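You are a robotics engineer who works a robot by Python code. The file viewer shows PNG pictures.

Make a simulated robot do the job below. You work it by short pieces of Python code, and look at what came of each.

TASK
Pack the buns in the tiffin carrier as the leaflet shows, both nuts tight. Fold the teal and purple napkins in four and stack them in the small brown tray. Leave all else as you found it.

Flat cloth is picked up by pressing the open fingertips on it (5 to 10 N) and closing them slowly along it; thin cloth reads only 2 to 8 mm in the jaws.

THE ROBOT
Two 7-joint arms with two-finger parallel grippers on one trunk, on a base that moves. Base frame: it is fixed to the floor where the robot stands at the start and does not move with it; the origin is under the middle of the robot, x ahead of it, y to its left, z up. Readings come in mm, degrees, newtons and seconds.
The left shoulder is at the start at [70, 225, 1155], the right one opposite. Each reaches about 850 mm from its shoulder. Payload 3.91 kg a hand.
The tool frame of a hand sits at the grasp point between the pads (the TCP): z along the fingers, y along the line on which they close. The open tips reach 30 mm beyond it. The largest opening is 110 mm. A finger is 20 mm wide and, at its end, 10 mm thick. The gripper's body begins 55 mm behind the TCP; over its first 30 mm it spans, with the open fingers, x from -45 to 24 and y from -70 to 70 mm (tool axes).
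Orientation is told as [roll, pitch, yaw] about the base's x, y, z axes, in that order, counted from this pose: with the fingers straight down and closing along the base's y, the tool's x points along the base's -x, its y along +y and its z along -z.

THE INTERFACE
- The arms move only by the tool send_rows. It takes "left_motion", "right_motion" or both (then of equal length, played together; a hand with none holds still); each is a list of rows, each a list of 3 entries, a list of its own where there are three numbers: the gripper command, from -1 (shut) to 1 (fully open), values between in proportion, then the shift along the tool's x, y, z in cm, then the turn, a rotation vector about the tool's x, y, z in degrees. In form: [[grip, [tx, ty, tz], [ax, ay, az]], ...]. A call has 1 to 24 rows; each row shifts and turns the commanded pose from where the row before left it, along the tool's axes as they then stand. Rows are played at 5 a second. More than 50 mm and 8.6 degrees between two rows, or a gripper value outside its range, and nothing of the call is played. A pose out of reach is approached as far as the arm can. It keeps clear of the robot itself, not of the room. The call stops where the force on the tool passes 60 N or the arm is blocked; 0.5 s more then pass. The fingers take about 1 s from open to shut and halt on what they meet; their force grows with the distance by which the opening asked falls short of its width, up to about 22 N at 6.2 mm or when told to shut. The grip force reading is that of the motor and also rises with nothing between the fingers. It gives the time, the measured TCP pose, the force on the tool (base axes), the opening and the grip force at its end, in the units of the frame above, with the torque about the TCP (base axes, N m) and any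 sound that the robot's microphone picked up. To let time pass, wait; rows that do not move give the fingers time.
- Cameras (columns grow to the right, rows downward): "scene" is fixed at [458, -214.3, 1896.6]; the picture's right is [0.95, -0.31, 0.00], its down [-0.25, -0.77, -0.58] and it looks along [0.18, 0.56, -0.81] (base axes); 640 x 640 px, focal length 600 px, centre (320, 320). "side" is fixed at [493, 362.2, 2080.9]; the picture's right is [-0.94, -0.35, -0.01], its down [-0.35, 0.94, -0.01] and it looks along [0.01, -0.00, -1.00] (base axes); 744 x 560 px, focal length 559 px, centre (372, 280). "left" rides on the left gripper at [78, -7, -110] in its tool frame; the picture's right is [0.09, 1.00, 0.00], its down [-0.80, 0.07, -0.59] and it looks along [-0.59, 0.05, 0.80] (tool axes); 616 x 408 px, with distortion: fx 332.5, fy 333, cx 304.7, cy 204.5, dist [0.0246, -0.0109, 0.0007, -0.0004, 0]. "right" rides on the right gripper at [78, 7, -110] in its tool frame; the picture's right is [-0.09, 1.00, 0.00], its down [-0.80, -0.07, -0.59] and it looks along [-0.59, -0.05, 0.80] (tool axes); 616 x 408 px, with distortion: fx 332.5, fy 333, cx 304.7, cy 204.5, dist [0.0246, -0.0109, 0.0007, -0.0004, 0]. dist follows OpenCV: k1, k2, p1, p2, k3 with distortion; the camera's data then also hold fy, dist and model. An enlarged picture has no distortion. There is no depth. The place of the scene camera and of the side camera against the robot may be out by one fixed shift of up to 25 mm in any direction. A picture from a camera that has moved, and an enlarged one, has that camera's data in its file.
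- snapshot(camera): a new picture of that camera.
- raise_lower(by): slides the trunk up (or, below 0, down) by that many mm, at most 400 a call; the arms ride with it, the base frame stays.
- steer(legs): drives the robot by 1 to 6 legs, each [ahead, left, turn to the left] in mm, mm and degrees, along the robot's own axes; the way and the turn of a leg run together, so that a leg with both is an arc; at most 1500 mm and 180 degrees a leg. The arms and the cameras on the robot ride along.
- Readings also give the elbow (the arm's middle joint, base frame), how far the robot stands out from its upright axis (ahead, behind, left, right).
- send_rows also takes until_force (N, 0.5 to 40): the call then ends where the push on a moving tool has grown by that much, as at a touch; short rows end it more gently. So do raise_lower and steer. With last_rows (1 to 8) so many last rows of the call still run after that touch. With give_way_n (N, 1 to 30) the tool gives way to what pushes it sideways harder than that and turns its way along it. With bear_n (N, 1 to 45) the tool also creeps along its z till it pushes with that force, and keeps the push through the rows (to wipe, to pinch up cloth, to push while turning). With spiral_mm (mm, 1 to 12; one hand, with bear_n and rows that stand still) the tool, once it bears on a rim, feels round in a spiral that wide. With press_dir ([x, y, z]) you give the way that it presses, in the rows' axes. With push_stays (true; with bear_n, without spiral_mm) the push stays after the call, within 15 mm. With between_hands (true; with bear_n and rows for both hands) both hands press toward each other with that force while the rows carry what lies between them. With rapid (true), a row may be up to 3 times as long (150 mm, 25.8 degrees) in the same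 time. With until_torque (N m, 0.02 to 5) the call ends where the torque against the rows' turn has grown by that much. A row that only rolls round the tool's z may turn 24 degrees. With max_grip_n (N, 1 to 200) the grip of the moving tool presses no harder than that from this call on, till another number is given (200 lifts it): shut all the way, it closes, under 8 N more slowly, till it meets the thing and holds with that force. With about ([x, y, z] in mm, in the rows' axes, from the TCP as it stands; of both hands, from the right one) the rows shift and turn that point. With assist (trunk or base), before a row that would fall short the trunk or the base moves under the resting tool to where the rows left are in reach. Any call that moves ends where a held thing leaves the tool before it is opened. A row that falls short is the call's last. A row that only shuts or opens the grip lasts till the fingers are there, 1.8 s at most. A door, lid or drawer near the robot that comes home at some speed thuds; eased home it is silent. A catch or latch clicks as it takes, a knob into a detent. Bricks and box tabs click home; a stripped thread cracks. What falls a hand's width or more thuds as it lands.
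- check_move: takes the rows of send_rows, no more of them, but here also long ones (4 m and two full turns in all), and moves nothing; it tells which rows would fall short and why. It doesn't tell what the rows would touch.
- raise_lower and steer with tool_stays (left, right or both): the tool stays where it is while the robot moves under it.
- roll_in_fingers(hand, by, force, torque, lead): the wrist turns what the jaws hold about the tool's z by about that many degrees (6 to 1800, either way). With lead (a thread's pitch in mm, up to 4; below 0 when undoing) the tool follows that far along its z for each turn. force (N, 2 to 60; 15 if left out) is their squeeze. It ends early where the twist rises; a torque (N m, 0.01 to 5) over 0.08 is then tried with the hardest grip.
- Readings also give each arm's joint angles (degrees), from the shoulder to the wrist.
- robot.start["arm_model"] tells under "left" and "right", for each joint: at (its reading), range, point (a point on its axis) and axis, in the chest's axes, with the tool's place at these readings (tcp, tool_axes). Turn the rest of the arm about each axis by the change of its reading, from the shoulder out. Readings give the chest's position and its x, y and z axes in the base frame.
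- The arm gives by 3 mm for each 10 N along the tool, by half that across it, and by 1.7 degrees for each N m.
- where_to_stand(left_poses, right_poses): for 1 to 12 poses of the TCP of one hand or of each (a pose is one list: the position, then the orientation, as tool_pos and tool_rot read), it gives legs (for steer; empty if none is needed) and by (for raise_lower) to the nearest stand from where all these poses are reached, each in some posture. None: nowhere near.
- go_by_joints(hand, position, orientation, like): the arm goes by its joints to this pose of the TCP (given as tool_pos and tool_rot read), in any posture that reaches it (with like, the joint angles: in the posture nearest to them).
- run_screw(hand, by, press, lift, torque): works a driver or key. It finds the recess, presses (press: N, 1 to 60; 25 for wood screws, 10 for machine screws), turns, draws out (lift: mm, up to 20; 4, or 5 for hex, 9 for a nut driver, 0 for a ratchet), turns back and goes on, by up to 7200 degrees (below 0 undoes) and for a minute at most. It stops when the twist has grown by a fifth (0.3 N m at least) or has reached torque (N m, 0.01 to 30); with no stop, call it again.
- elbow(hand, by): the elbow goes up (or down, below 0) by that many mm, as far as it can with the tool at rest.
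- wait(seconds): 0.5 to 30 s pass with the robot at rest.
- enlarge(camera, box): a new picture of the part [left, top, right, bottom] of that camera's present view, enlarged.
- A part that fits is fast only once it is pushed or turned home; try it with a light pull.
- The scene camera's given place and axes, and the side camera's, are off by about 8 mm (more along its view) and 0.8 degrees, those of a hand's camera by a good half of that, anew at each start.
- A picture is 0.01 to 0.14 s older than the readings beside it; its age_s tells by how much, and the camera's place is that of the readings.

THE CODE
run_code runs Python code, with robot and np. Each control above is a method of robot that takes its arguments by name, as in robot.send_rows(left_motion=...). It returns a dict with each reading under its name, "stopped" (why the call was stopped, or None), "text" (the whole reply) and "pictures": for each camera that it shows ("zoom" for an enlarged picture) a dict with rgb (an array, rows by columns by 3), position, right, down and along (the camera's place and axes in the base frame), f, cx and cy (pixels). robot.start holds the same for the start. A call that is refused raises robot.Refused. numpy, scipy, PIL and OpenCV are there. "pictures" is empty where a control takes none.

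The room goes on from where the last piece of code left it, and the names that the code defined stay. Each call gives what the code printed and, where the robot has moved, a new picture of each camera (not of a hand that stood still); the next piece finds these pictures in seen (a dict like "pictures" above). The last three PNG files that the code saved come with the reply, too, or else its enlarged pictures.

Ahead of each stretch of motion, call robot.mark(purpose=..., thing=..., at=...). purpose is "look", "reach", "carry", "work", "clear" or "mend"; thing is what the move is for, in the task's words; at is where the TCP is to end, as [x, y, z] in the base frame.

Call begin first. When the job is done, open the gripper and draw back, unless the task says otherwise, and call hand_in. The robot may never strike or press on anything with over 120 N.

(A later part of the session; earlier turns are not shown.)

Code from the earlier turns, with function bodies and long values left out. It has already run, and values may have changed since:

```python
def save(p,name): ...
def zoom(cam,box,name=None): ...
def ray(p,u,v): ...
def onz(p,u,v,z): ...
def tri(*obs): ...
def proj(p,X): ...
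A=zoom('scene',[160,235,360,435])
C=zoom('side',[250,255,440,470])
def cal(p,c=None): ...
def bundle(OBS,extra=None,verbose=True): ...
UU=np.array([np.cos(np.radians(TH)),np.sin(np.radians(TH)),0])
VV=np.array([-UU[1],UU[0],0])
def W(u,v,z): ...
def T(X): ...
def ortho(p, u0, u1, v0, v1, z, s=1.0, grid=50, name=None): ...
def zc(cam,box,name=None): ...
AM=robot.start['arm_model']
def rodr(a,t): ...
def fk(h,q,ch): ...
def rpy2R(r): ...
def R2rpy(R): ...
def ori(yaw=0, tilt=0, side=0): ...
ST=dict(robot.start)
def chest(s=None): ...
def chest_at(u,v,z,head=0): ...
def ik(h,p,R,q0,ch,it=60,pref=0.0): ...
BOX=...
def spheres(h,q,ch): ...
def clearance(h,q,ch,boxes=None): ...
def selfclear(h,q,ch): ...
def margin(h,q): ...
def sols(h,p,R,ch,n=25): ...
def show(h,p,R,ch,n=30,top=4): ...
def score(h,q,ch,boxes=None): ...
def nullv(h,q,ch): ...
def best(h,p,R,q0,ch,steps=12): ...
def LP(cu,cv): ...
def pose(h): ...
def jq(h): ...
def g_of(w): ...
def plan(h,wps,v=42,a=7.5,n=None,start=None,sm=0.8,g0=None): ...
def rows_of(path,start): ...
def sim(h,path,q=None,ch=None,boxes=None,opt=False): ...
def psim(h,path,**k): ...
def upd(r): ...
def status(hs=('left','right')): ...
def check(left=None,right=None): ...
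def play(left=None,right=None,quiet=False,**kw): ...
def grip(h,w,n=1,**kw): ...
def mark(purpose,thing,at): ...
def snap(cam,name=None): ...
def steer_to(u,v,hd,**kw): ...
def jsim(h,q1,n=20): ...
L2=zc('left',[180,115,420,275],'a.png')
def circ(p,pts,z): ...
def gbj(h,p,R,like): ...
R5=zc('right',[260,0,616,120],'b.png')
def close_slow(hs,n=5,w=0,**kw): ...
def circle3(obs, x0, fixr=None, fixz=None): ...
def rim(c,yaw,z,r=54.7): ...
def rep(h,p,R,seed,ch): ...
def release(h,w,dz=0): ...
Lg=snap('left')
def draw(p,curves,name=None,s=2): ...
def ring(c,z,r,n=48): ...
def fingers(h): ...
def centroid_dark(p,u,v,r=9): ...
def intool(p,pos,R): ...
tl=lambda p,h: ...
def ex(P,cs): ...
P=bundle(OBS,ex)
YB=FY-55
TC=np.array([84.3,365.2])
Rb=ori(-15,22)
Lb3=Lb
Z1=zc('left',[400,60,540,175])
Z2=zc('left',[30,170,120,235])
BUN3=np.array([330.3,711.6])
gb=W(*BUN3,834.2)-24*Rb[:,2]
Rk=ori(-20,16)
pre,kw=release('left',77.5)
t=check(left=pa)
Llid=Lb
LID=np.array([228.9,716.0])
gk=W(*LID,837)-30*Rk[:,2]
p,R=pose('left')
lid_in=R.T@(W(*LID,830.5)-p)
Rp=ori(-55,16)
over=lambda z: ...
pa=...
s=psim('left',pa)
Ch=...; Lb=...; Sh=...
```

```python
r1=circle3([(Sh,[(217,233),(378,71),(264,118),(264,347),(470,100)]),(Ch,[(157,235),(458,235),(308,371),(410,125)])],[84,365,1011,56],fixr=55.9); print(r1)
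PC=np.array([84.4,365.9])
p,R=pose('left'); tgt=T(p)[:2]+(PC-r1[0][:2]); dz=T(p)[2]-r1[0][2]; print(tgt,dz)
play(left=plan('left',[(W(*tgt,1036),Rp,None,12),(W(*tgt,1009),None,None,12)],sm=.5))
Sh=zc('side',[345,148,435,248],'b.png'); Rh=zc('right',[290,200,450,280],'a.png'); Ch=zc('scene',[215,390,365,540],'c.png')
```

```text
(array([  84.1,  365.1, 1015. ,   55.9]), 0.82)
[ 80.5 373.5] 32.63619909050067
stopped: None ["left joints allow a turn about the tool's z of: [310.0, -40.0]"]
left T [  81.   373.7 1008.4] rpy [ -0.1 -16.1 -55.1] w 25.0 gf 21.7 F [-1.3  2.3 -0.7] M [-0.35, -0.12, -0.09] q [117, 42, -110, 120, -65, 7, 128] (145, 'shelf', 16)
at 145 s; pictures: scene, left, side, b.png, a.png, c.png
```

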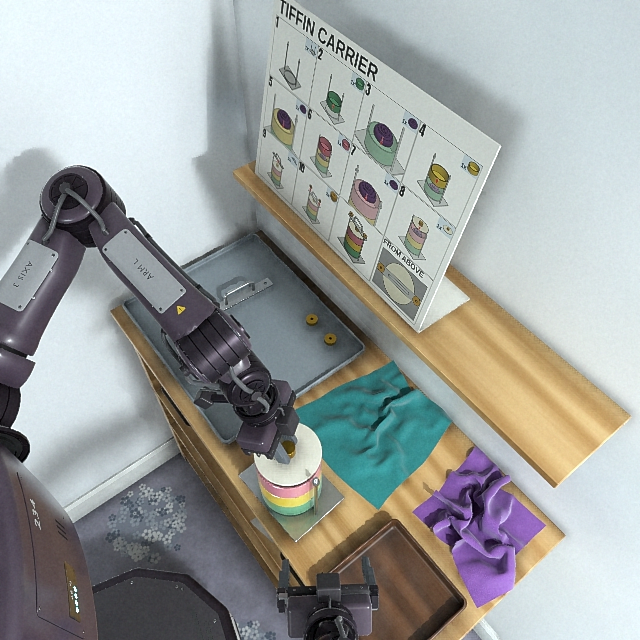

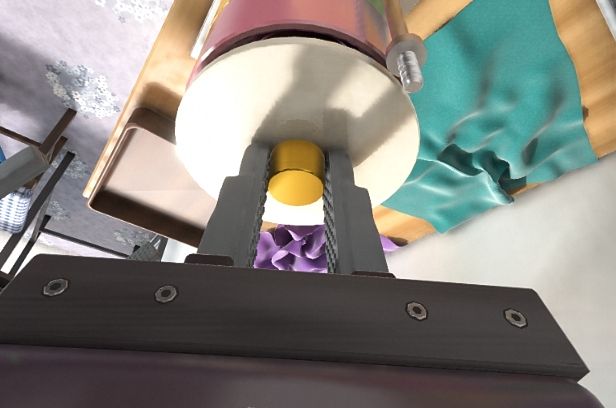

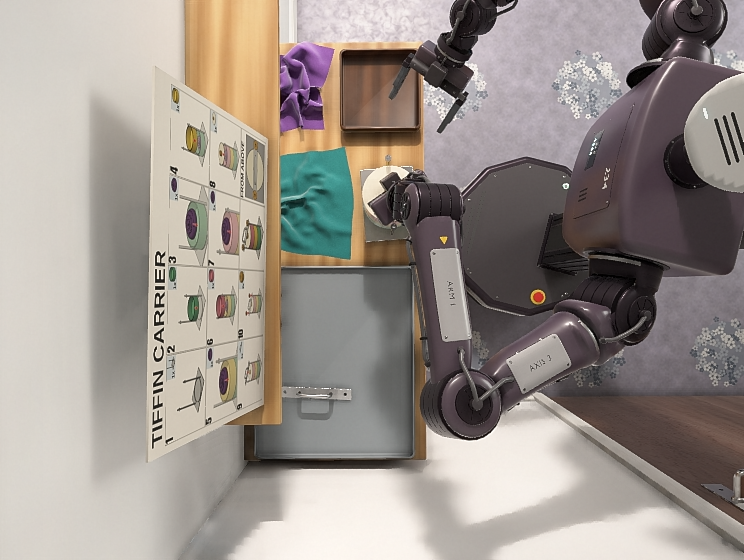

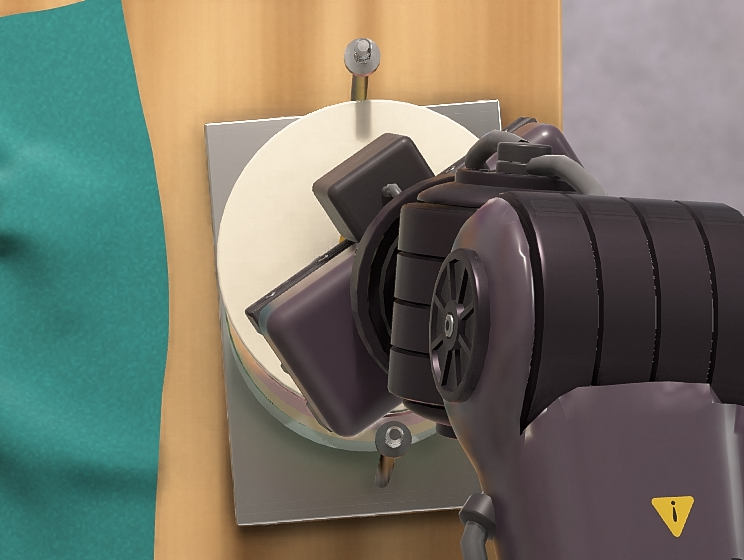

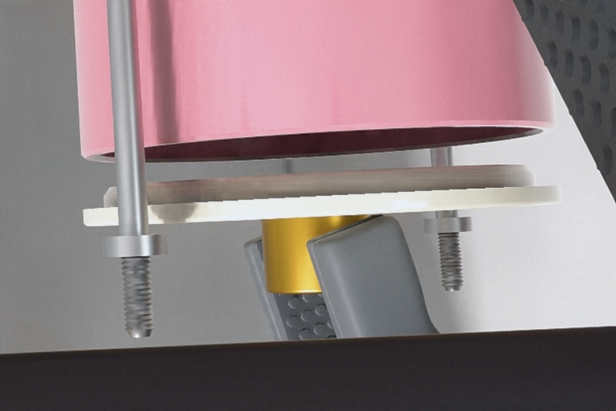

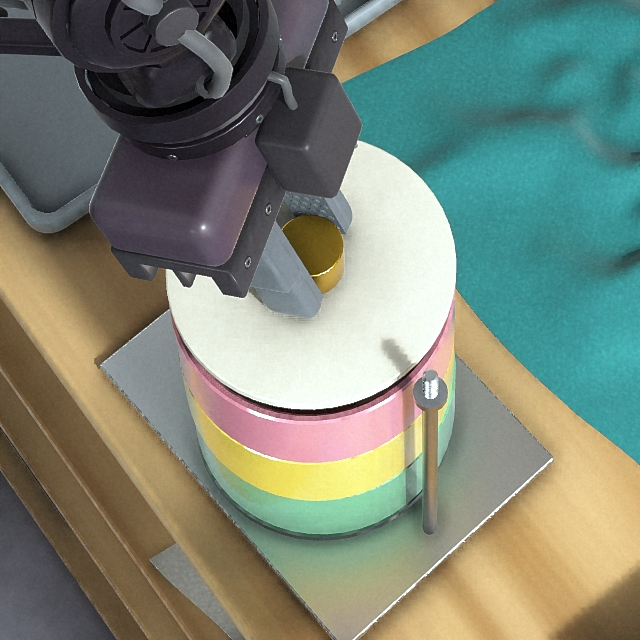

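```python
r1=circle3([(Sh,[(217,255),(374,99),(263,145),(263,366),(465,128)]),(Ch,[(166,275),(457,275),(310,409),(410,168)])],[84,365,975,56],fixr=55.9); print(r1)
d=PC-r1[0][:2]; p,R=pose('left'); tgt=T(p)[:2]+np.clip(d,-1.5,1.5)*0.8
r=play(left=plan('left',[(W(*tgt,1003),Rp,None,4),(W(*tgt,990),None,None,3)],sm=.2),until_force=9)
Rh=zc('right',[290,200,450,280],'a.png')
hN=tri((cal(Llid),449.5,23),(cal(A),172,242),(cal(C),372.5,363.5),(cal(L2),422.5,83)); hF=tri((cal(Z1),249,299),(cal(A),337,155),(cal(C),215.5,357),(cal(L2),433,290)); print(T(hN[0]),hN[1],T(hF[0]),hF[1])
print('handle',T(tri((cal(C),293,367),(cal(A),252,168))[0]), 'posts',T(onz(cal(Llid),442,90,826)),T(onz(cal(Z1),317,95,826)))
print('hole dia',np.linalg.norm(onz(cal(Z1),217,305,826)-onz(cal(Z1),281,291,826)),'bar width',np.linalg.norm(onz(cal(Z1),138,368,826)-onz(cal(Z1),316,360,826)))
```

```text
(array([ 85. , 366. , 973.8,  55.9]), 0.51)
stopped: stopped in row 7 (left hand): the force on the tool changed by as much as was asked; the commanded pose now lies on the row's line, as far along as the tool got ["left joints allow a turn about the tool's z of: [310.0, -50.0]", "stopped in row 7 (left hand): the force on the tool changed by as much as was asked; the commanded pose now lies on the row's line, as far along as the tool got"]
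left T [ 80.1 373.5 995.9] rpy [  0.2 -16.1 -55.2] w 25.0 gf 21.5 F [-1.  -0.5 -1. ] M [0.14, -0.12, -0.06] q [115, 42, -111, 120, -65, 4, 128] (153, 'shelf', 16)
[184.2 794.5 827.1] [0.9, 0.3, 0.4, 0.4] [319.8 789.  827.7] [1.1, 0.5, 0.2, 0.9]
handle [250.1 789.9 863.3] posts [218.6 793.4 826. ] [290.7 790.8 826. ]
hole dia 7.833104057291562 bar width 24.024753224871223
at 147 s; pictures: scene, left, side, a.png
```

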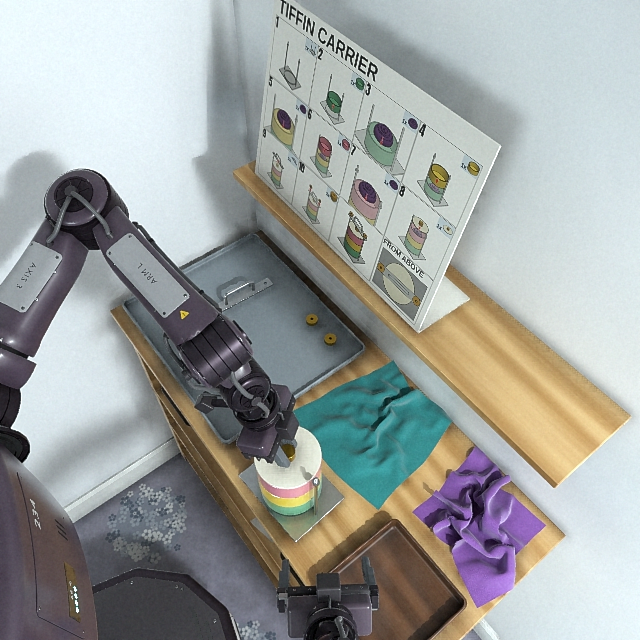

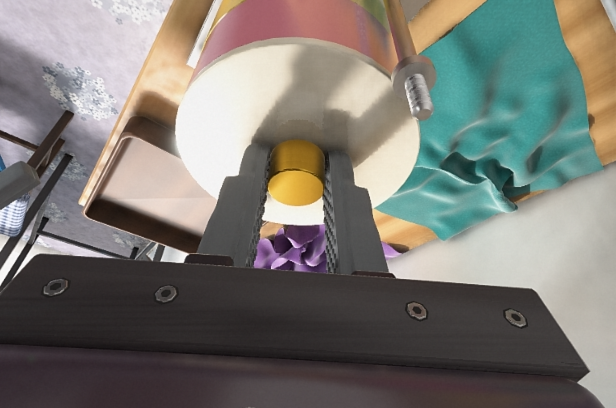

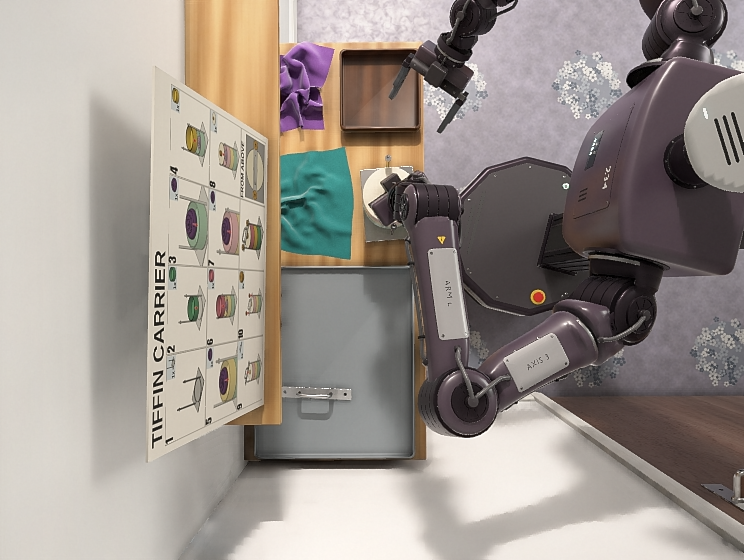

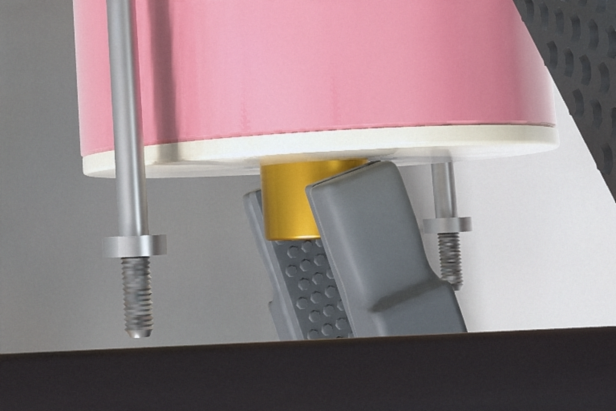

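```python
BAR=np.array([252,791.75]); Rb=ori(-2.3,18); gb=W(*BAR,858.5)-14*Rb[:,2]
p,R=pose('left')
pre,kw=release('left',40,-0.4)
pa=pre+plan('left',[(p+[0,0,48],None,None,22),(W(100,500,1040),ori(-42,16),g_of(36)),(W(175,770,935),ori(-8,18)),(gb-36*Rb[:,2]+8*Rb[:,0],Rb,None,25)],**kw)
pb=plan('left',[(gb,)],start=pa[-1][:2],g0=pa[-1][2],v=14,sm=.5)
s=psim('left',pa+pb); print([clearance('left',q,chest())[0] for q in s['qs'][-10:]]); t=check(left=pa)
if s['clear'][0]>15 and 'every' in t:
    mark('reach','handle bar',gb); play(left=pa)
    Lb=snap('left'); draw(Lb,[np.array([W(BAR[0]+d,BAR[1]-d*0.04,858.5) for d in np.linspace(-30,30,13)]),ring((184.2,794.5),827,3.9,12),ring((319.8,789),827,3.9,12),fingers('left')],'a.png'); Sh=zc('side',[345,148,435,248],'b.png')
```

```text
left 24 {'q': [107, 74, -130, 78, -50, 4, 108], 'clear': (31, 'lwall', 3, 14), 'margin': 7, 'err': np.float64(0.5)}
[31, 31, 35, 42, 48, 51, 53, 58, 63, 66]
every row is in reach
stopped: None ["left joints allow a turn about the tool's z of: [280.0, -60.0]"]
left T [226.9 793.1 902.9] rpy [ -0.1 -17.6  -2.2] w 35.8 gf 0.1 F [-5.   3.  -1.7] M [-0.58, -0.8, -0.19] q [106, 82, -119, 85, -60, -1, 106] (46, 'lwall', 3)
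at 153 s; pictures: scene, left, side, a.png, b.png
```

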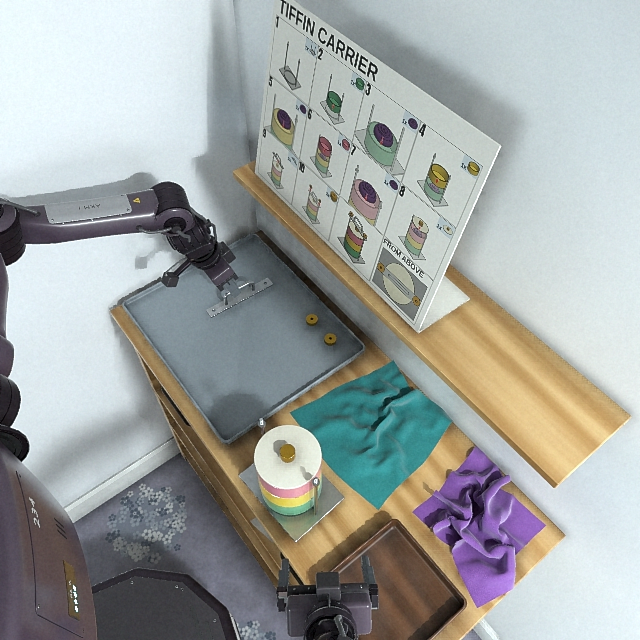

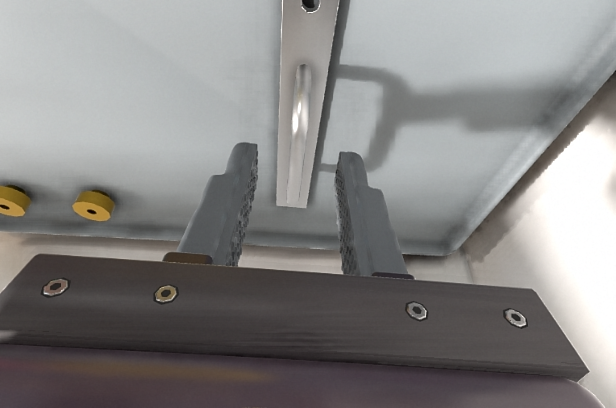

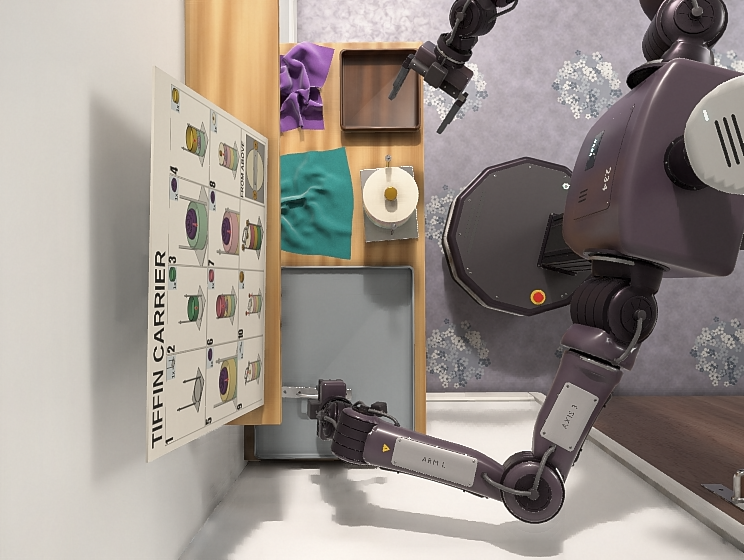

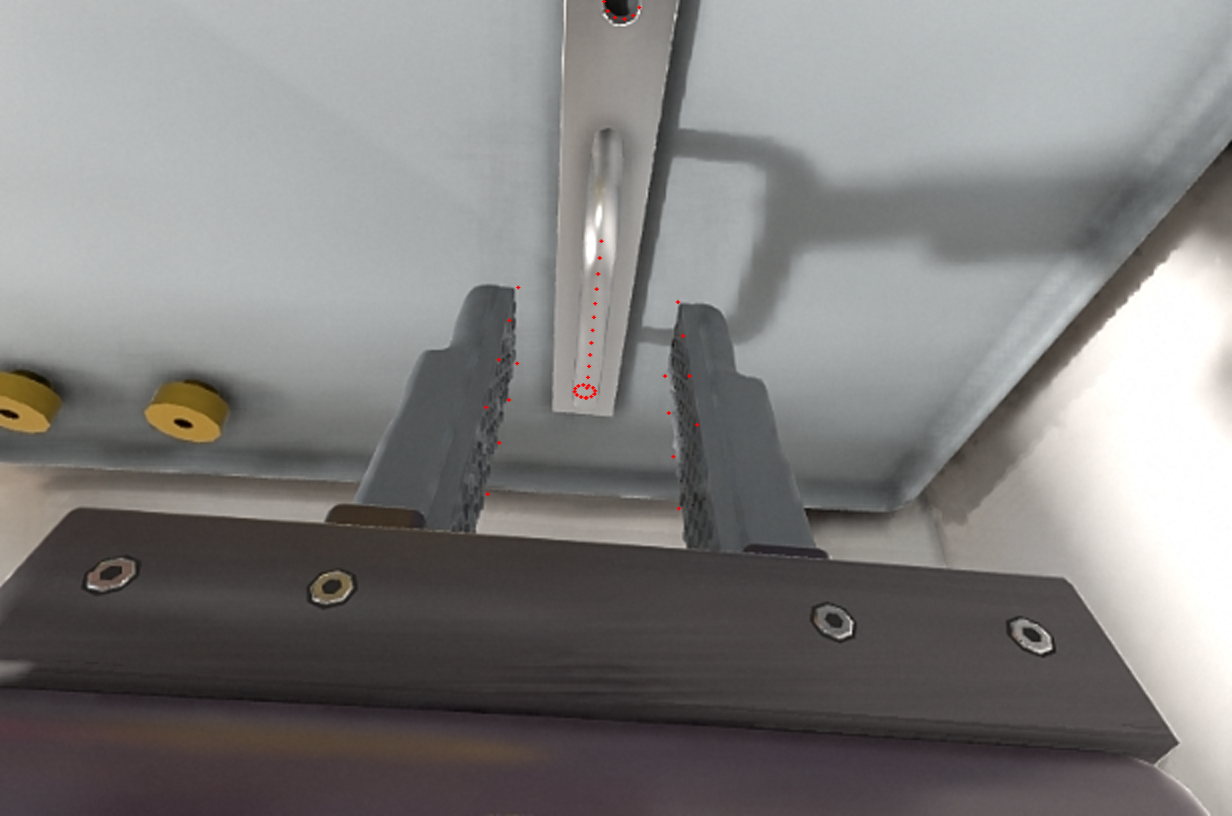

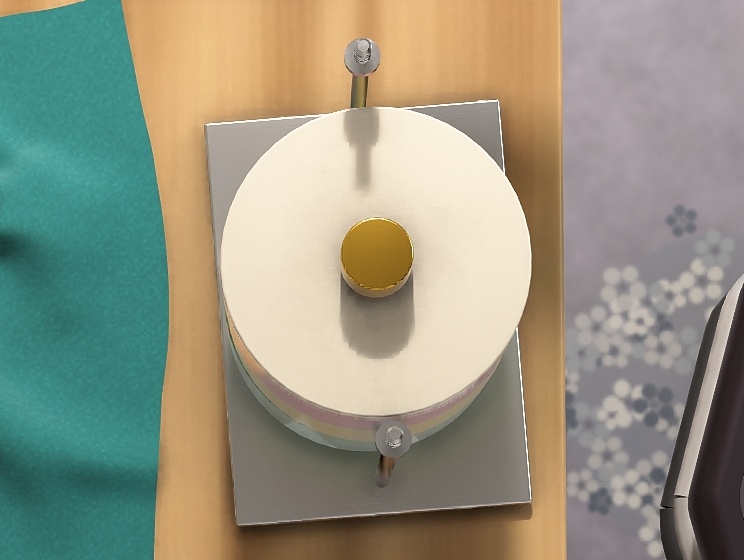

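```python
Slid=Sh
play(left=plan('left',[(gb,Rb)],v=14,sm=.5)); close_slow(['left'],2)
p,R=pose('left'); bar_in=R.T@(W(*BAR,823)-p); print(bar_in)
RODR=T(P['Rt'])[:2]; RODL=T(P['Lt'])[:2]; RC=(RODR+RODL)/2; FY=np.degrees(np.arctan2(RODR[0]-RODL[0],RODL[1]-RODR[1])); print(RC,FY)
Rp=ori(FY-90,18); over=lambda z:W(*RC,z)-Rp@bar_in
pa=plan('left',[(p+[0,0,26]-8*UU,None,None,20),(W(165,720,955),ori(-18,18)),(W(105,570,1062),ori(-55,18)),(over(1020)+14*VV,ori(FY-86,18)),(over(1016),Rp,None,15),(over(1003),Rp,None,10)],a=8)
s=psim('left',pa)
if s['clear'][0]>12 and 6<ST['left_width']<12:
    mark('carry','handle bar',over(982)); play(left=pa)
    Rh=zc('right',[290,200,450,280],'a.png'); Sh=zc('side',[355,140,425,215],'b.png'); Ch=zc('scene',[245,400,345,500],'c.png')
```

```text
stopped: None ["left joints allow a turn about the tool's z of: [280.0, -70.0]"]
left T [248.1 792.6 870.9] rpy [  0.  -17.9  -2.1] w 35.8 gf 0.1 F [-4.1  2.5  0. ] M [-0.55, -0.49, -0.3] q [102, 76, -123, 79, -53, 2, 107] (60, 'lwall', 3)
None
left T [247.9 791.7 871.6] rpy [  0.2 -18.1  -2.2] w 7.2 gf 22.0 F [-3.4 -0.3  0.6] M [-0.14, -0.3, -0.18] q [102, 76, -123, 80, -53, 1, 107] (60, 'lwall', 3)
[11.2  0.1 47.5]
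[ 84.1 364.6] 4.498219786144657
left 18 {'q': [117, 44, -105, 114, -67, 19, 93], 'clear': (31, 'lwall', 3, 5), 'margin': 2, 'err': np.float64(0.4)}
stopped: None ["left joints allow a turn about the tool's z of: [280.0, -80.0]"]
left T [  85.   369.2 1052.4] rpy [ -0.1 -17.9 -85.1] w 7.2 gf 22.5 F [ 2.9 -2.1 -2.8] M [0.32, 0.27, -0.15] q [119, 44, -106, 114, -66, 20, 94] (114, 'shelf', 16)
at 160 s; pictures: scene, left, side, a.png, b.png, c.png
```

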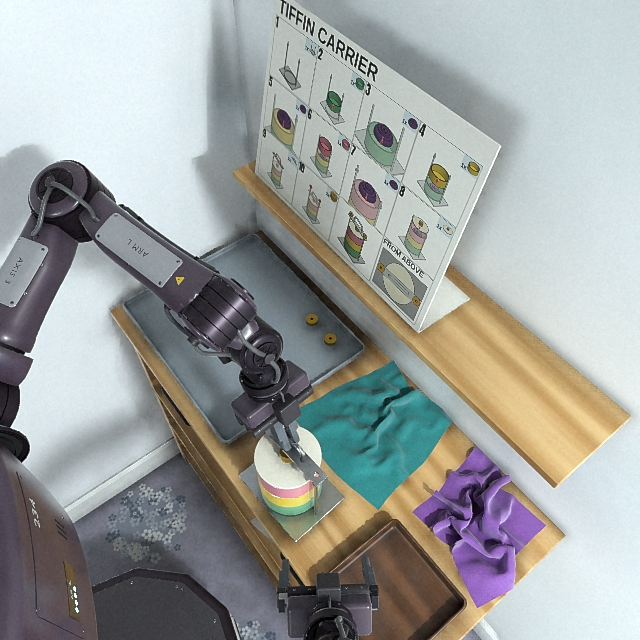

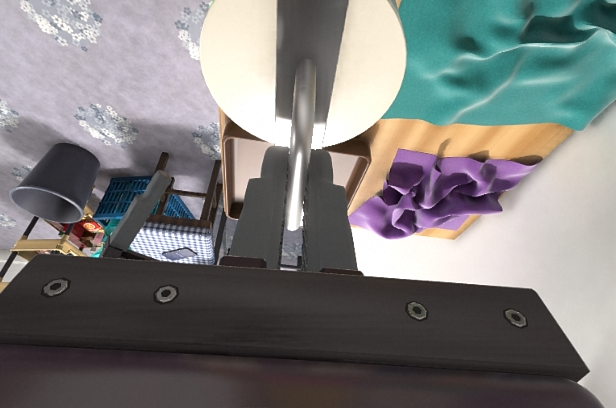

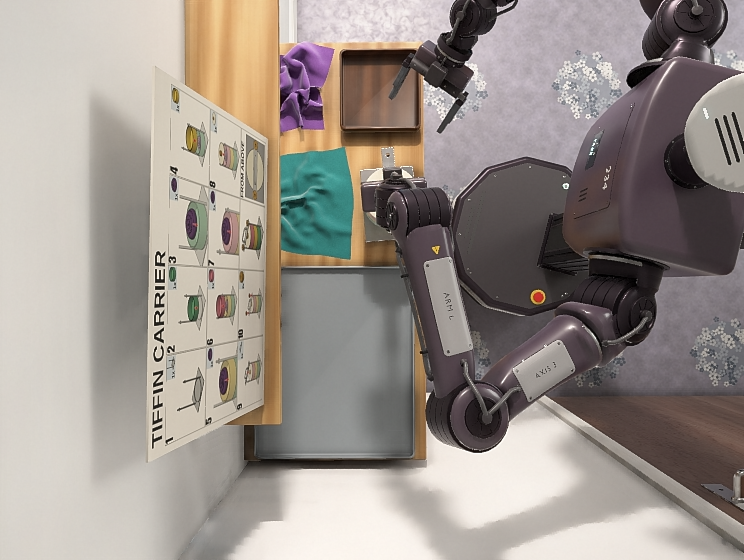

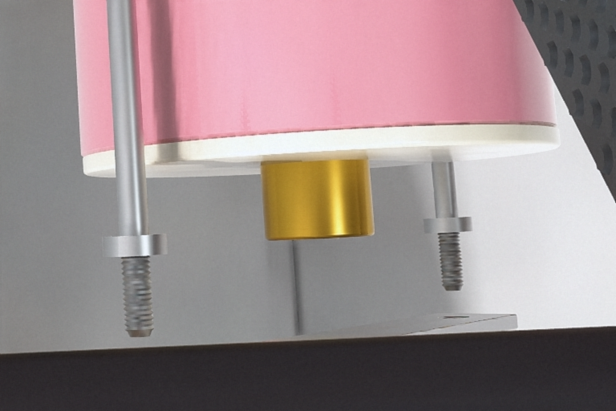

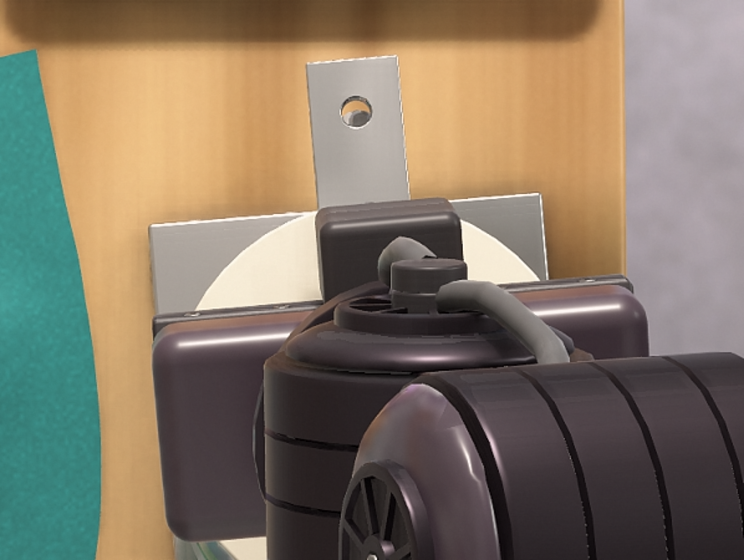

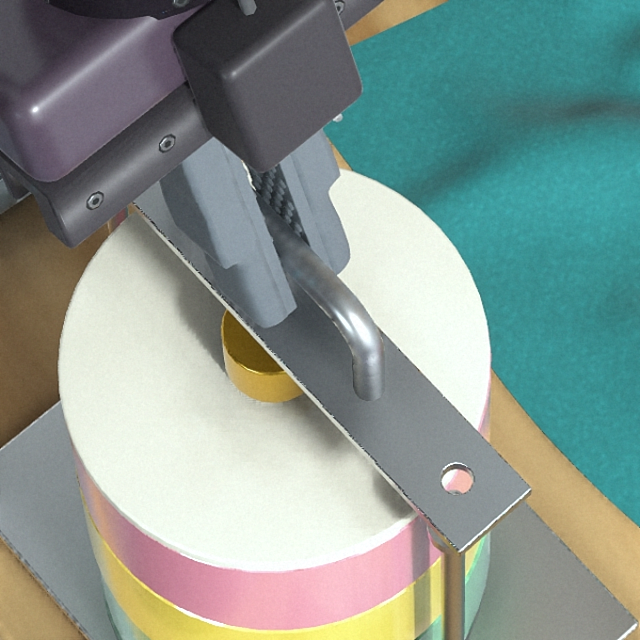

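```python
hR,e=tri((cal(Sh),356.5,111.5),(cal(Ch),458,479)); print('hole R',T(hR),e,'stud',T(P['Rt']))
c1=tri((cal(Sh),306,64),(cal(Ch),531,490)); c2=tri((cal(Sh),397,56),(cal(Ch),459,549)); print(T(c1[0]),c1[1],T(c2[0]),c2[1])
z=hR[2]
for p_,a,b in [(Sh,(306,64),(317,210)),(Sh,(397,56),(409,198)),(Ch,(459,549),(132,203))]:
    d=T(onz(cal(p_),*b,z))-T(onz(cal(p_),*a,z)); print('yaw',np.degrees(np.arctan2(-d[0],d[1])))
# left hole against left stud, across the right camera's view
c=cal(Rh); sL=P['Lt']; print(proj(c,sL),proj(c,sL+[0,0,z-3.5-sL[2]]),proj(c,P['Rt']),'mm/px',np.linalg.norm(sL-c['position'])/c['f'])
Rz=zc('right',[390,235,440,272],'a.png'); print(proj(cal(Rz),sL),proj(cal(Rz),sL+[0,0,z-3.5-sL[2]]))
```

```text
hole R [  90.6  296.8 1008.9] [0.1, 0.1] stud [ 89.5 296.8 997. ]
[ 103.4  284.2 1007.5] [0.1, 0.1] [  80.1  282.6 1009.5] [0.0, 0.0]
yaw 4.236391819677646
yaw 4.746648811549514
yaw 5.097684878758585
[[452.8 288.6]] [[455.5 319.8]] [[138.4 333.2]] mm/px 0.2920826399033082
[[225.8 296.2]] [[233.6 386. ]]
at 160 s; pictures: a.png
```

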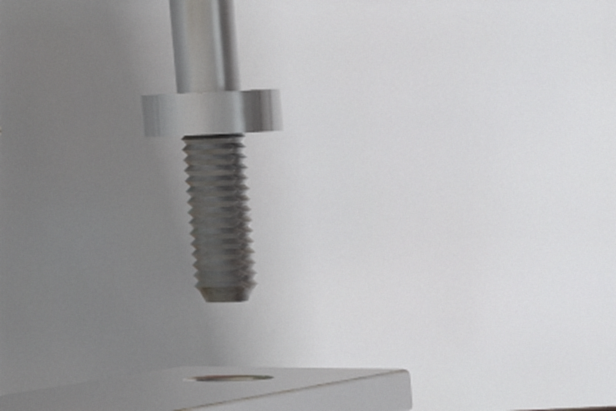

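```python
p,R=pose('left'); tgt=T(p)[:2]+[-0.8,0.0]
r=play(left=plan('left',[(W(*tgt,1049),ori(-85.4,18),None,3),(W(*tgt,1024),None,None,3.5)],sm=.2),until_force=9)
Rh=zc('right',[290,200,450,280],'a.png')
```

```text
stopped: stopped in row 9 (left hand): the force on the tool changed by as much as was asked; the commanded pose now lies on the row's line, as far along as the tool got ["left joints allow a turn about the tool's z of: [280.0, -80.0]", "stopped in row 9 (left hand): the force on the tool changed by as much as was asked; the commanded pose now lies on the row's line, as far along as the tool got"]
left T [  84.6  369.5 1029.3] rpy [  0.2 -18.2 -85.7] w 7.2 gf 22.0 F [-2.1  0.3  1.4] M [0.08, -0.15, 0.25] q [116, 45, -107, 115, -64, 17, 93] (123, 'shelf', 16)
at 162 s; pictures: scene, left, side, a.png
```

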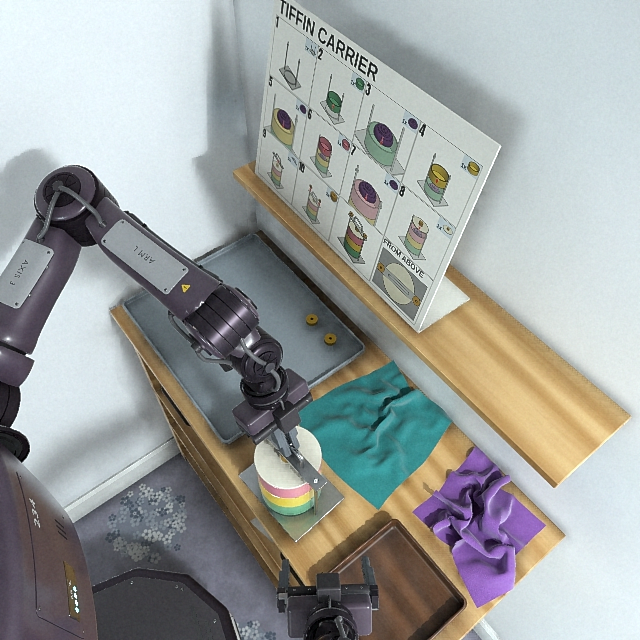

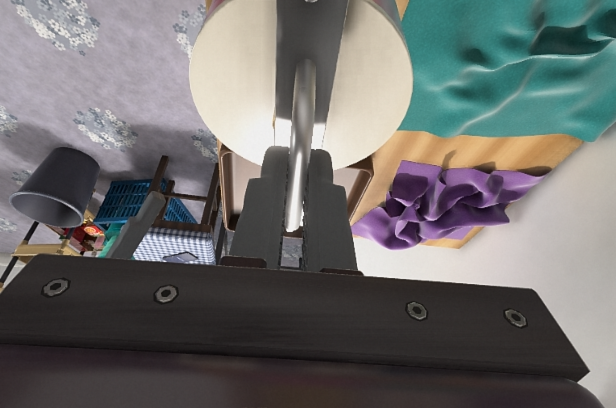

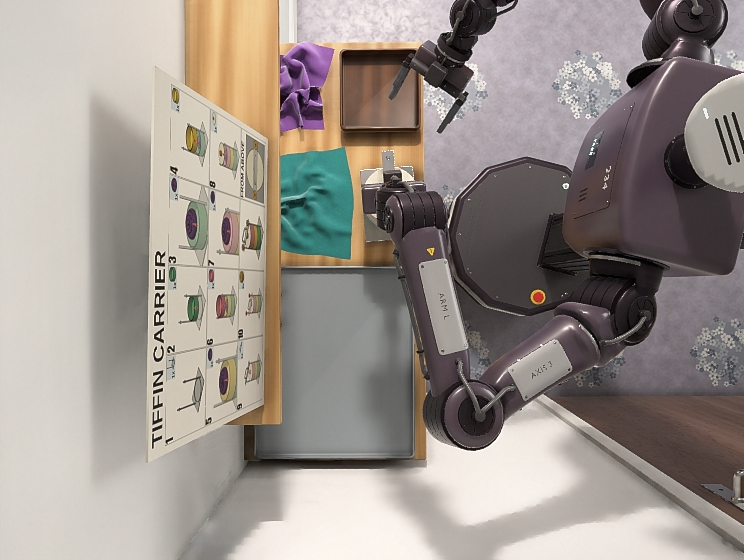

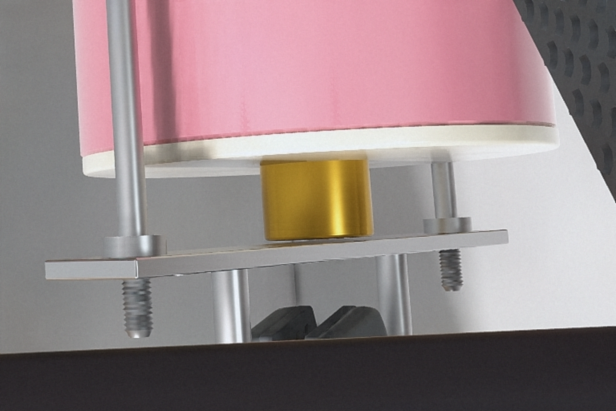

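```python
NUTA=T(tri((cal(A),545,331),(cal(Lg),502.5,225.5),(cal(Lb3),70,211),(cal(R5),583,63))[0]); NUTB=T(tri((cal(A),485.5,268.5),(cal(Lg),595.5,159),(cal(Llid),244,257),(cal(Lb),91.5,211.5))[0]); print(NUTA,NUTB)
save(Z2,'a.png')
ch=chest()
def sweep(h,p,R,seed):
    q,ep,er=ik(h,p,R,seed,ch); out=[(q,clearance(h,q,ch,{'s':BOX['shelf']})[0])]
    for sg in (1,-1):
        q2=q.copy(); n0=nullv(h,q2,ch)*sg
        for k in range(12):
            n=nullv(h,q2,ch); n=n if n@n0>0 else -n; n0=n
            q3,ep,er=ik(h,p,R,np.clip(q2+6*n,*AM[h]['range'].T),ch)
            if ep>1 or margin(h,q3)<1: break
            q2=q3; out.append((q2,clearance(h,q2,ch,{'s':BOX['shelf']})[0]))
    out.sort(key=lambda a:a[0][2]); return [(int(a[0][2]),a[1]) for a in out][::2]
for v_ in (571.6,636.6):
    for u_ in (180,210,240,270,300,340):
        print(u_,v_,sweep('left',W(u_,v_,858),ori(-10),[95,30,-132,50,-65,30,100]))
```

```text
[339.5 571.5 838.9] [339.  636.5 839.1]
180 571.6 [(-142, 52), (-134, 49), (-126, 47), (-118, 45), (-109, 43), (-100, 42), (-91, 41), (-83, 40)]
210 571.6 [(-142, 32), (-135, 30), (-126, 27), (-118, 25), (-109, 24), (-101, 23), (-92, 23), (-83, 24)]
240 571.6 [(-143, 18), (-136, 16), (-128, 14), (-120, 12), (-111, 12), (-103, 12), (-94, 13), (-85, 15)]
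270 571.6 [(-145, 11), (-138, 10), (-130, 9), (-122, 9), (-114, 9), (-106, 10), (-97, 11), (-88, 11)]
300 571.6 [(-144, 13), (-136, 11), (-129, 8), (-121, 6), (-113, 5), (-105, 4), (-97, 4), (-88, 5)]
340 571.6 [(-144, 23), (-142, 20), (-141, 20)]
180 636.6 [(-142, 51), (-134, 49), (-125, 47), (-117, 46), (-108, 45), (-99, 44), (-90, 43), (-81, 43)]
210 636.6 [(-142, 31), (-134, 29), (-126, 27), (-117, 26), (-108, 25), (-99, 25), (-90, 25), (-81, 26)]
240 636.6 [(-143, 17), (-135, 15), (-127, 13), (-118, 12), (-110, 12), (-101, 13), (-92, 14), (-83, 15)]
270 636.6 [(-145, 11), (-137, 10), (-129, 9), (-121, 9), (-112, 9), (-104, 10), (-95, 11), (-86, 11)]
300 636.6 [(-143, 12), (-136, 10), (-128, 8), (-120, 6), (-112, 5), (-103, 4), (-95, 4), (-86, 6)]
340 636.6 [(-145, 21), (-144, 21), (-143, 22)]
at 162 s; pictures: a.png
```

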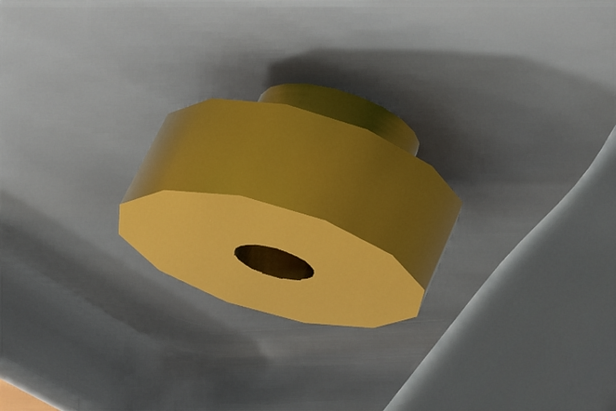

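```python
for N in (NUTA,NUTB):
  for y in (-10,-30):
    for tl_ in (25,20,15,10,5,0):
        R_=ori(y,tl_); p_=W(N[0],N[1],833.5)-23.5*R_[:,2]+[0,0,min(tl_,12)*0.4]
        print(N[1],y,tl_,sweep('left',p_,R_,[95,30,-132,50,-55,30,100]))
```

```text
571.4870063033776 -10 25 [(-145, 36), (-136, 35), (-128, 35), (-119, 35), (-110, 36), (-102, 37), (-93, 39), (-83, 41), (-74, 43), (-65, 42)]
571.4870063033776 -10 20 [(-145, 24), (-137, 23), (-129, 22), (-120, 22), (-112, 23), (-103, 24), (-94, 25), (-85, 27), (-76, 26), (-67, 25)]
571.4870063033776 -10 15 [(-142, 16), (-134, 15), (-126, 14), (-118, 14), (-109, 15), (-100, 16), (-92, 18), (-83, 16), (-74, 15)]
571.4870063033776 -10 10 [(-143, 13), (-136, 12), (-128, 10), (-120, 8), (-112, 7), (-104, 7), (-95, 7), (-86, 8), (-78, 10)]
571.4870063033776 -10 5 [(-143, 12), (-136, 10), (-129, 8), (-121, 6), (-113, 5), (-106, 5), (-98, 5), (-89, 5), (-81, 6)]
571.4870063033776 -10 0 [(-144, 21), (-143, 20), (-141, 20)]
571.4870063033776 -30 25 [(-143, 37), (-135, 36), (-126, 35), (-118, 35), (-109, 36), (-100, 37), (-91, 38), (-82, 40), (-73, 39)]
571.4870063033776 -30 20 [(-144, 25), (-137, 24), (-128, 23), (-120, 23), (-111, 23), (-103, 24), (-94, 26), (-85, 26), (-76, 24)]
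571.4870063033776 -30 15 [(-142, 17), (-135, 16), (-127, 15), (-118, 15), (-110, 15), (-101, 16), (-93, 17), (-84, 16), (-75, 15)]
571.4870063033776 -30 10 [(-144, 14), (-137, 12), (-130, 10), (-122, 8), (-114, 7), (-105, 6), (-97, 6), (-88, 7), (-80, 9)]
571.4870063033776 -30 5 [(-144, 12), (-137, 10), (-130, 8), (-123, 7), (-116, 6), (-108, 5), (-100, 5), (-93, 5)]
571.4870063033776 -30 0 [(-145, 21), (-143, 20), (-142, 20)]
636.5301147297843 -10 25 [(-143, 38), (-135, 38), (-126, 37), (-117, 38), (-108, 38), (-99, 40), (-90, 41), (-81, 43), (-71, 45)]
636.5301147297843 -10 20 [(-144, 25), (-135, 24), (-127, 23), (-118, 23), (-109, 24), (-100, 25), (-91, 26), (-82, 28), (-73, 27)]
636.5301147297843 -10 15 [(-145, 16), (-137, 15), (-128, 15), (-120, 15), (-111, 15), (-103, 16), (-94, 17), (-85, 17), (-76, 15)]
636.5301147297843 -10 10 [(-142, 13), (-135, 12), (-127, 11), (-119, 9), (-110, 8), (-102, 7), (-93, 8), (-84, 9), (-75, 11)]
636.5301147297843 -10 5 [(-145, 12), (-138, 10), (-131, 9), (-123, 7), (-116, 6), (-108, 5), (-100, 5), (-92, 5), (-84, 5)]
636.5301147297843 -10 0 [(-144, 26), (-143, 24), (-142, 22)]
636.5301147297843 -30 25 [(-142, 38), (-133, 38), (-125, 37), (-116, 37), (-107, 37), (-98, 38), (-89, 39), (-80, 40), (-71, 39)]
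636.5301147297843 -30 20 [(-143, 25), (-135, 24), (-126, 23), (-118, 23), (-109, 23), (-100, 24), (-91, 26), (-82, 26), (-73, 24)]
636.5301147297843 -30 15 [(-145, 17), (-137, 16), (-129, 16), (-121, 15), (-112, 15), (-104, 16), (-95, 17), (-86, 17), (-77, 15)]
636.5301147297843 -30 10 [(-143, 14), (-136, 13), (-128, 10), (-120, 9), (-112, 7), (-104, 7), (-95, 7), (-86, 8)]
636.5301147297843 -30 5 [(-143, 12), (-136, 10), (-129, 9), (-122, 8), (-115, 7), (-107, 6), (-100, 6), (-93, 5)]
636.5301147297843 -30 0 [(-145, 21), (-143, 21), (-142, 22)]
at 162 s; pictures: none, as the robot has not moved
```

```python
Rn=ori(-20,25); gn=lambda N,z=829.5:W(N[0],N[1],834)-(30-(834-z)/np.cos(np.radians(25)))*Rn[:,2]
g1=gn(NUTA); print(T(g1))
p,R=pose('left'); pre,kw=release('left',30,-0.3)
pa=pre+plan('left',[(p+[0,0,42],None,None,22),(W(100,490,1050),ori(-62,20),g_of(44)),(W(170,590,930),ori(-28,25)),(W(255,598,885),Rn),(g1-20*Rn[:,2]+12*Rn[:,0],Rn,None,25)],**kw)
s=psim('left',pa); t=check(left=pa)
if s['clear'][0]>15 and 'every' in t:
    mark('reach','first nut',g1); play(left=pa)
    Lb=snap('left'); draw(Lb,[ring(NUTA,839,13.3,24),ring(NUTA,839,3,8),fingers('left')],'a.png'); Sbar=zc('side',[345,140,435,240],'b.png')
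```

```text
[329.6 575.1 856.7]
left 19 {'q': [96, 53, -120, 78, -42, 0, 112], 'clear': (34, 'shelf', 10, 18), 'margin': 13, 'err': np.float64(0.4)}
every row is in reach
stopped: None ["left joints allow a turn about the tool's z of: [290.0, -70.0]"]
left T [310.5 581.5 869.7] rpy [ -0.2 -24.9 -20.1] w 44.5 gf 0.1 F [-5.9  4.4  2.4] M [-0.69, -0.55, -0.19] q [95, 54, -119, 80, -43, -2, 112] (34, 'shelf', 10)
at 168 s; pictures: scene, left, side, a.png, b.png
```

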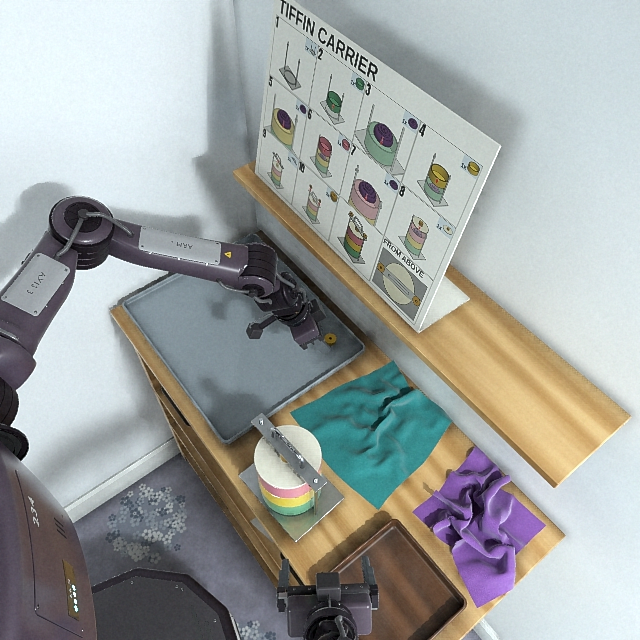

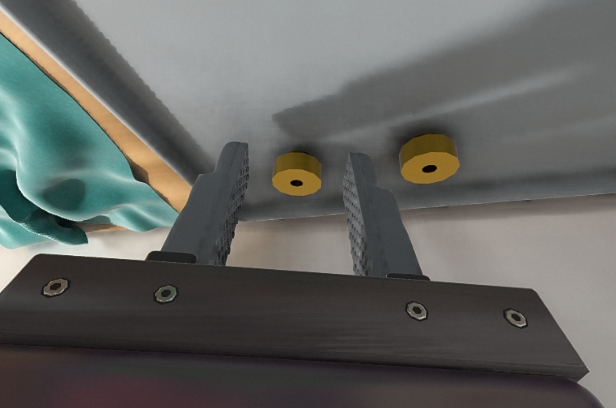

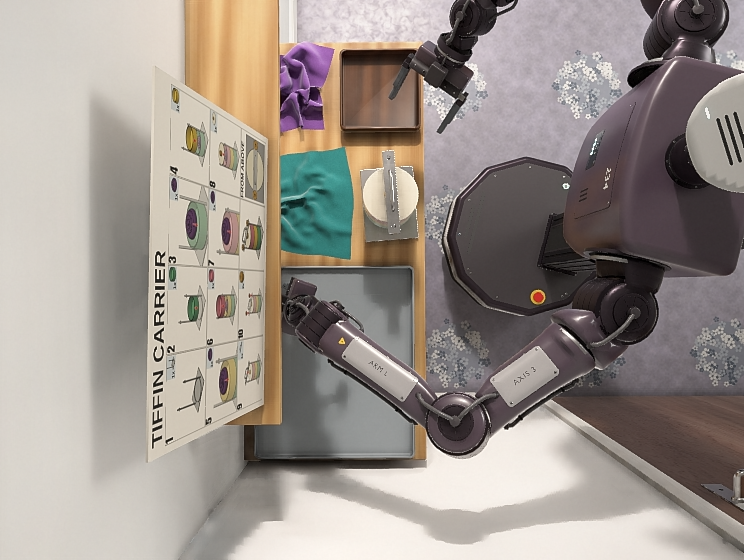

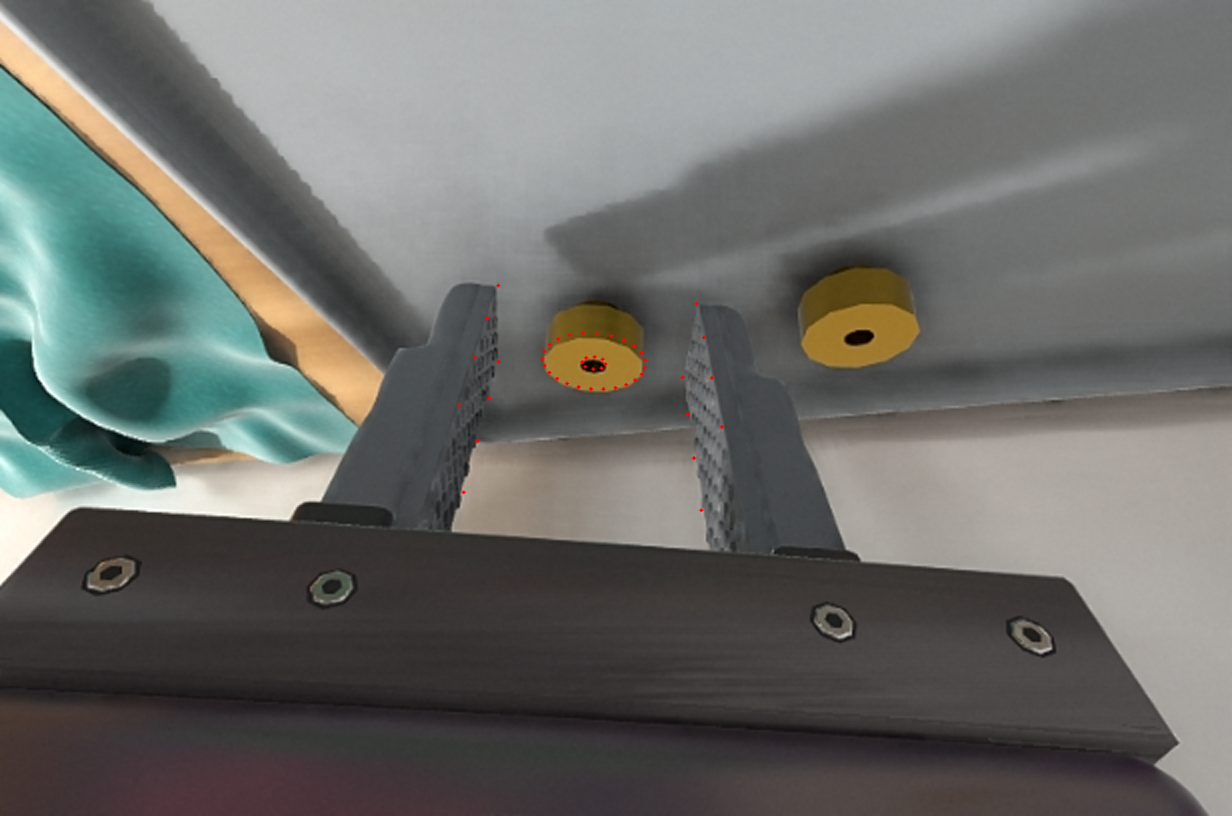

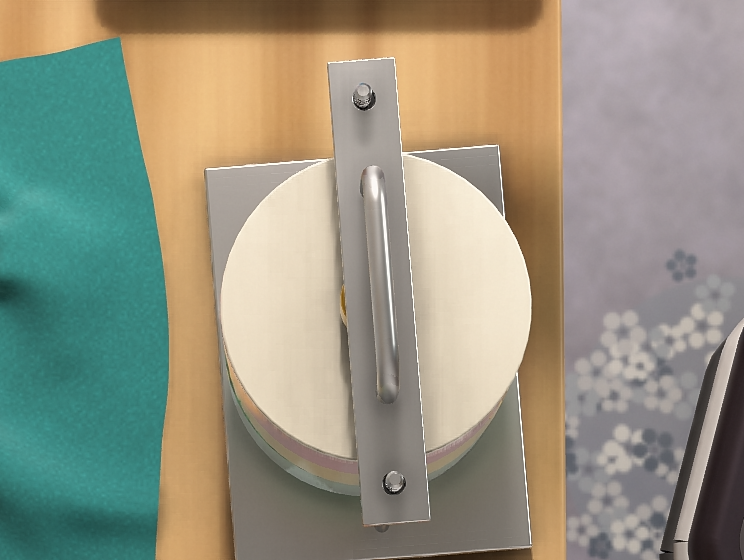

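```python
def fetch_nut(N,spot,name):
    g1=gn(N)+[0,0,0.5]
    play(left=plan('left',[(g1,Rn,g_of(40))],v=12,sm=.5)); close_slow(['left'],2)
    if not 22<ST['left_width']<29: return False
    p,R=pose('left'); nin=R.T@(W(N[0],N[1],839)-p); print('nut in hand',nin)
    R2_=ori(-35,25); at=lambda z:W(*spot,z)-R2_@nin
    mark('carry',name,at(839))
    pa=plan('left',[(p+[0,0,12]-6*UU,None,None,14),(at(851)+12*UU,R2_,None,36),(at(845),None,None,10),(at(839.6),None,None,4)],sm=.6)
    s=psim('left',pa)
    if s['clear'][0]<15: return False
    play(left=pa)
    p,R=pose('left'); nut=T(p+R@nin); print('nut at',nut)
    pre,kw=release('left',40,min(0,max(-1.5,839.2-nut[2])))
    mark('reach',name,W(nut[0],nut[1],860))
    play(left=pre+plan('left',[(W(nut[0],nut[1],860.5),ori(-35,0))],a=7,sm=.5,**kw))
    return nut
nut=fetch_nut(NUTA,(160,572),'first nut')
Lb=snap('left'); draw(Lb,[ring(nut,839,13.3,24),ring(nut,839,3,8),fingers('left')],'a.png'); Ln=zc('left',[230,105,370,205],'b.png')
```

```text
stopped: None ["left joints allow a turn about the tool's z of: [300.0, -70.0]"]
left T [329.6 574.6 856.8] rpy [  0.2 -24.9 -19.8] w 40.3 gf 0.1 F [-5.7  3.2  2.1] M [-0.55, -0.29, -0.13] q [92, 50, -118, 73, -42, 0, 111] (37, 'shelf', 10)
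None
left T [329.7 574.8 856.8] rpy [  0.2 -24.8 -19.8] w 23.4 gf 22.1 F [-4.8  2.9  0.4] M [-0.58, -0.31, -0.12] q [92, 49, -118, 73, -42, 0, 111] (36, 'shelf', 10)
nut in hand [-1.9  0.2 20.5]
left 10 {'q': [98, 77, -123, 113, -41, -13, 99], 'clear': (34, 'shelf', 10, 1), 'margin': 24, 'err': np.float64(0.1)}
stopped: None ["left joints allow a turn about the tool's z of: [270.0, -70.0]"]
left T [151.  578.2 856.7] rpy [ -0.2 -25.2 -34.7] w 23.4 gf 21.6 F [-7.2  2.7  0.9] M [-0.39, -0.8, -0.08] q [98, 78, -122, 114, -41, -13, 99] (57, 'lwall', 3)
nut at [159.6 572.3 839. ]
stopped: None ["left joints allow a turn about the tool's z of: [290.0, -60.0]"]
left T [159.7 571.6 860.9] rpy [  0.1   0.2 -35.3] w 40.3 gf 0.2 F [-4.7  4.   0.6] M [-0.72, -0.46, -0.08] q [100, 55, -119, 96, -68, 3, 109] (59, 'shelf', 10)
at 175 s; pictures: scene, left, side, a.png, b.png
```

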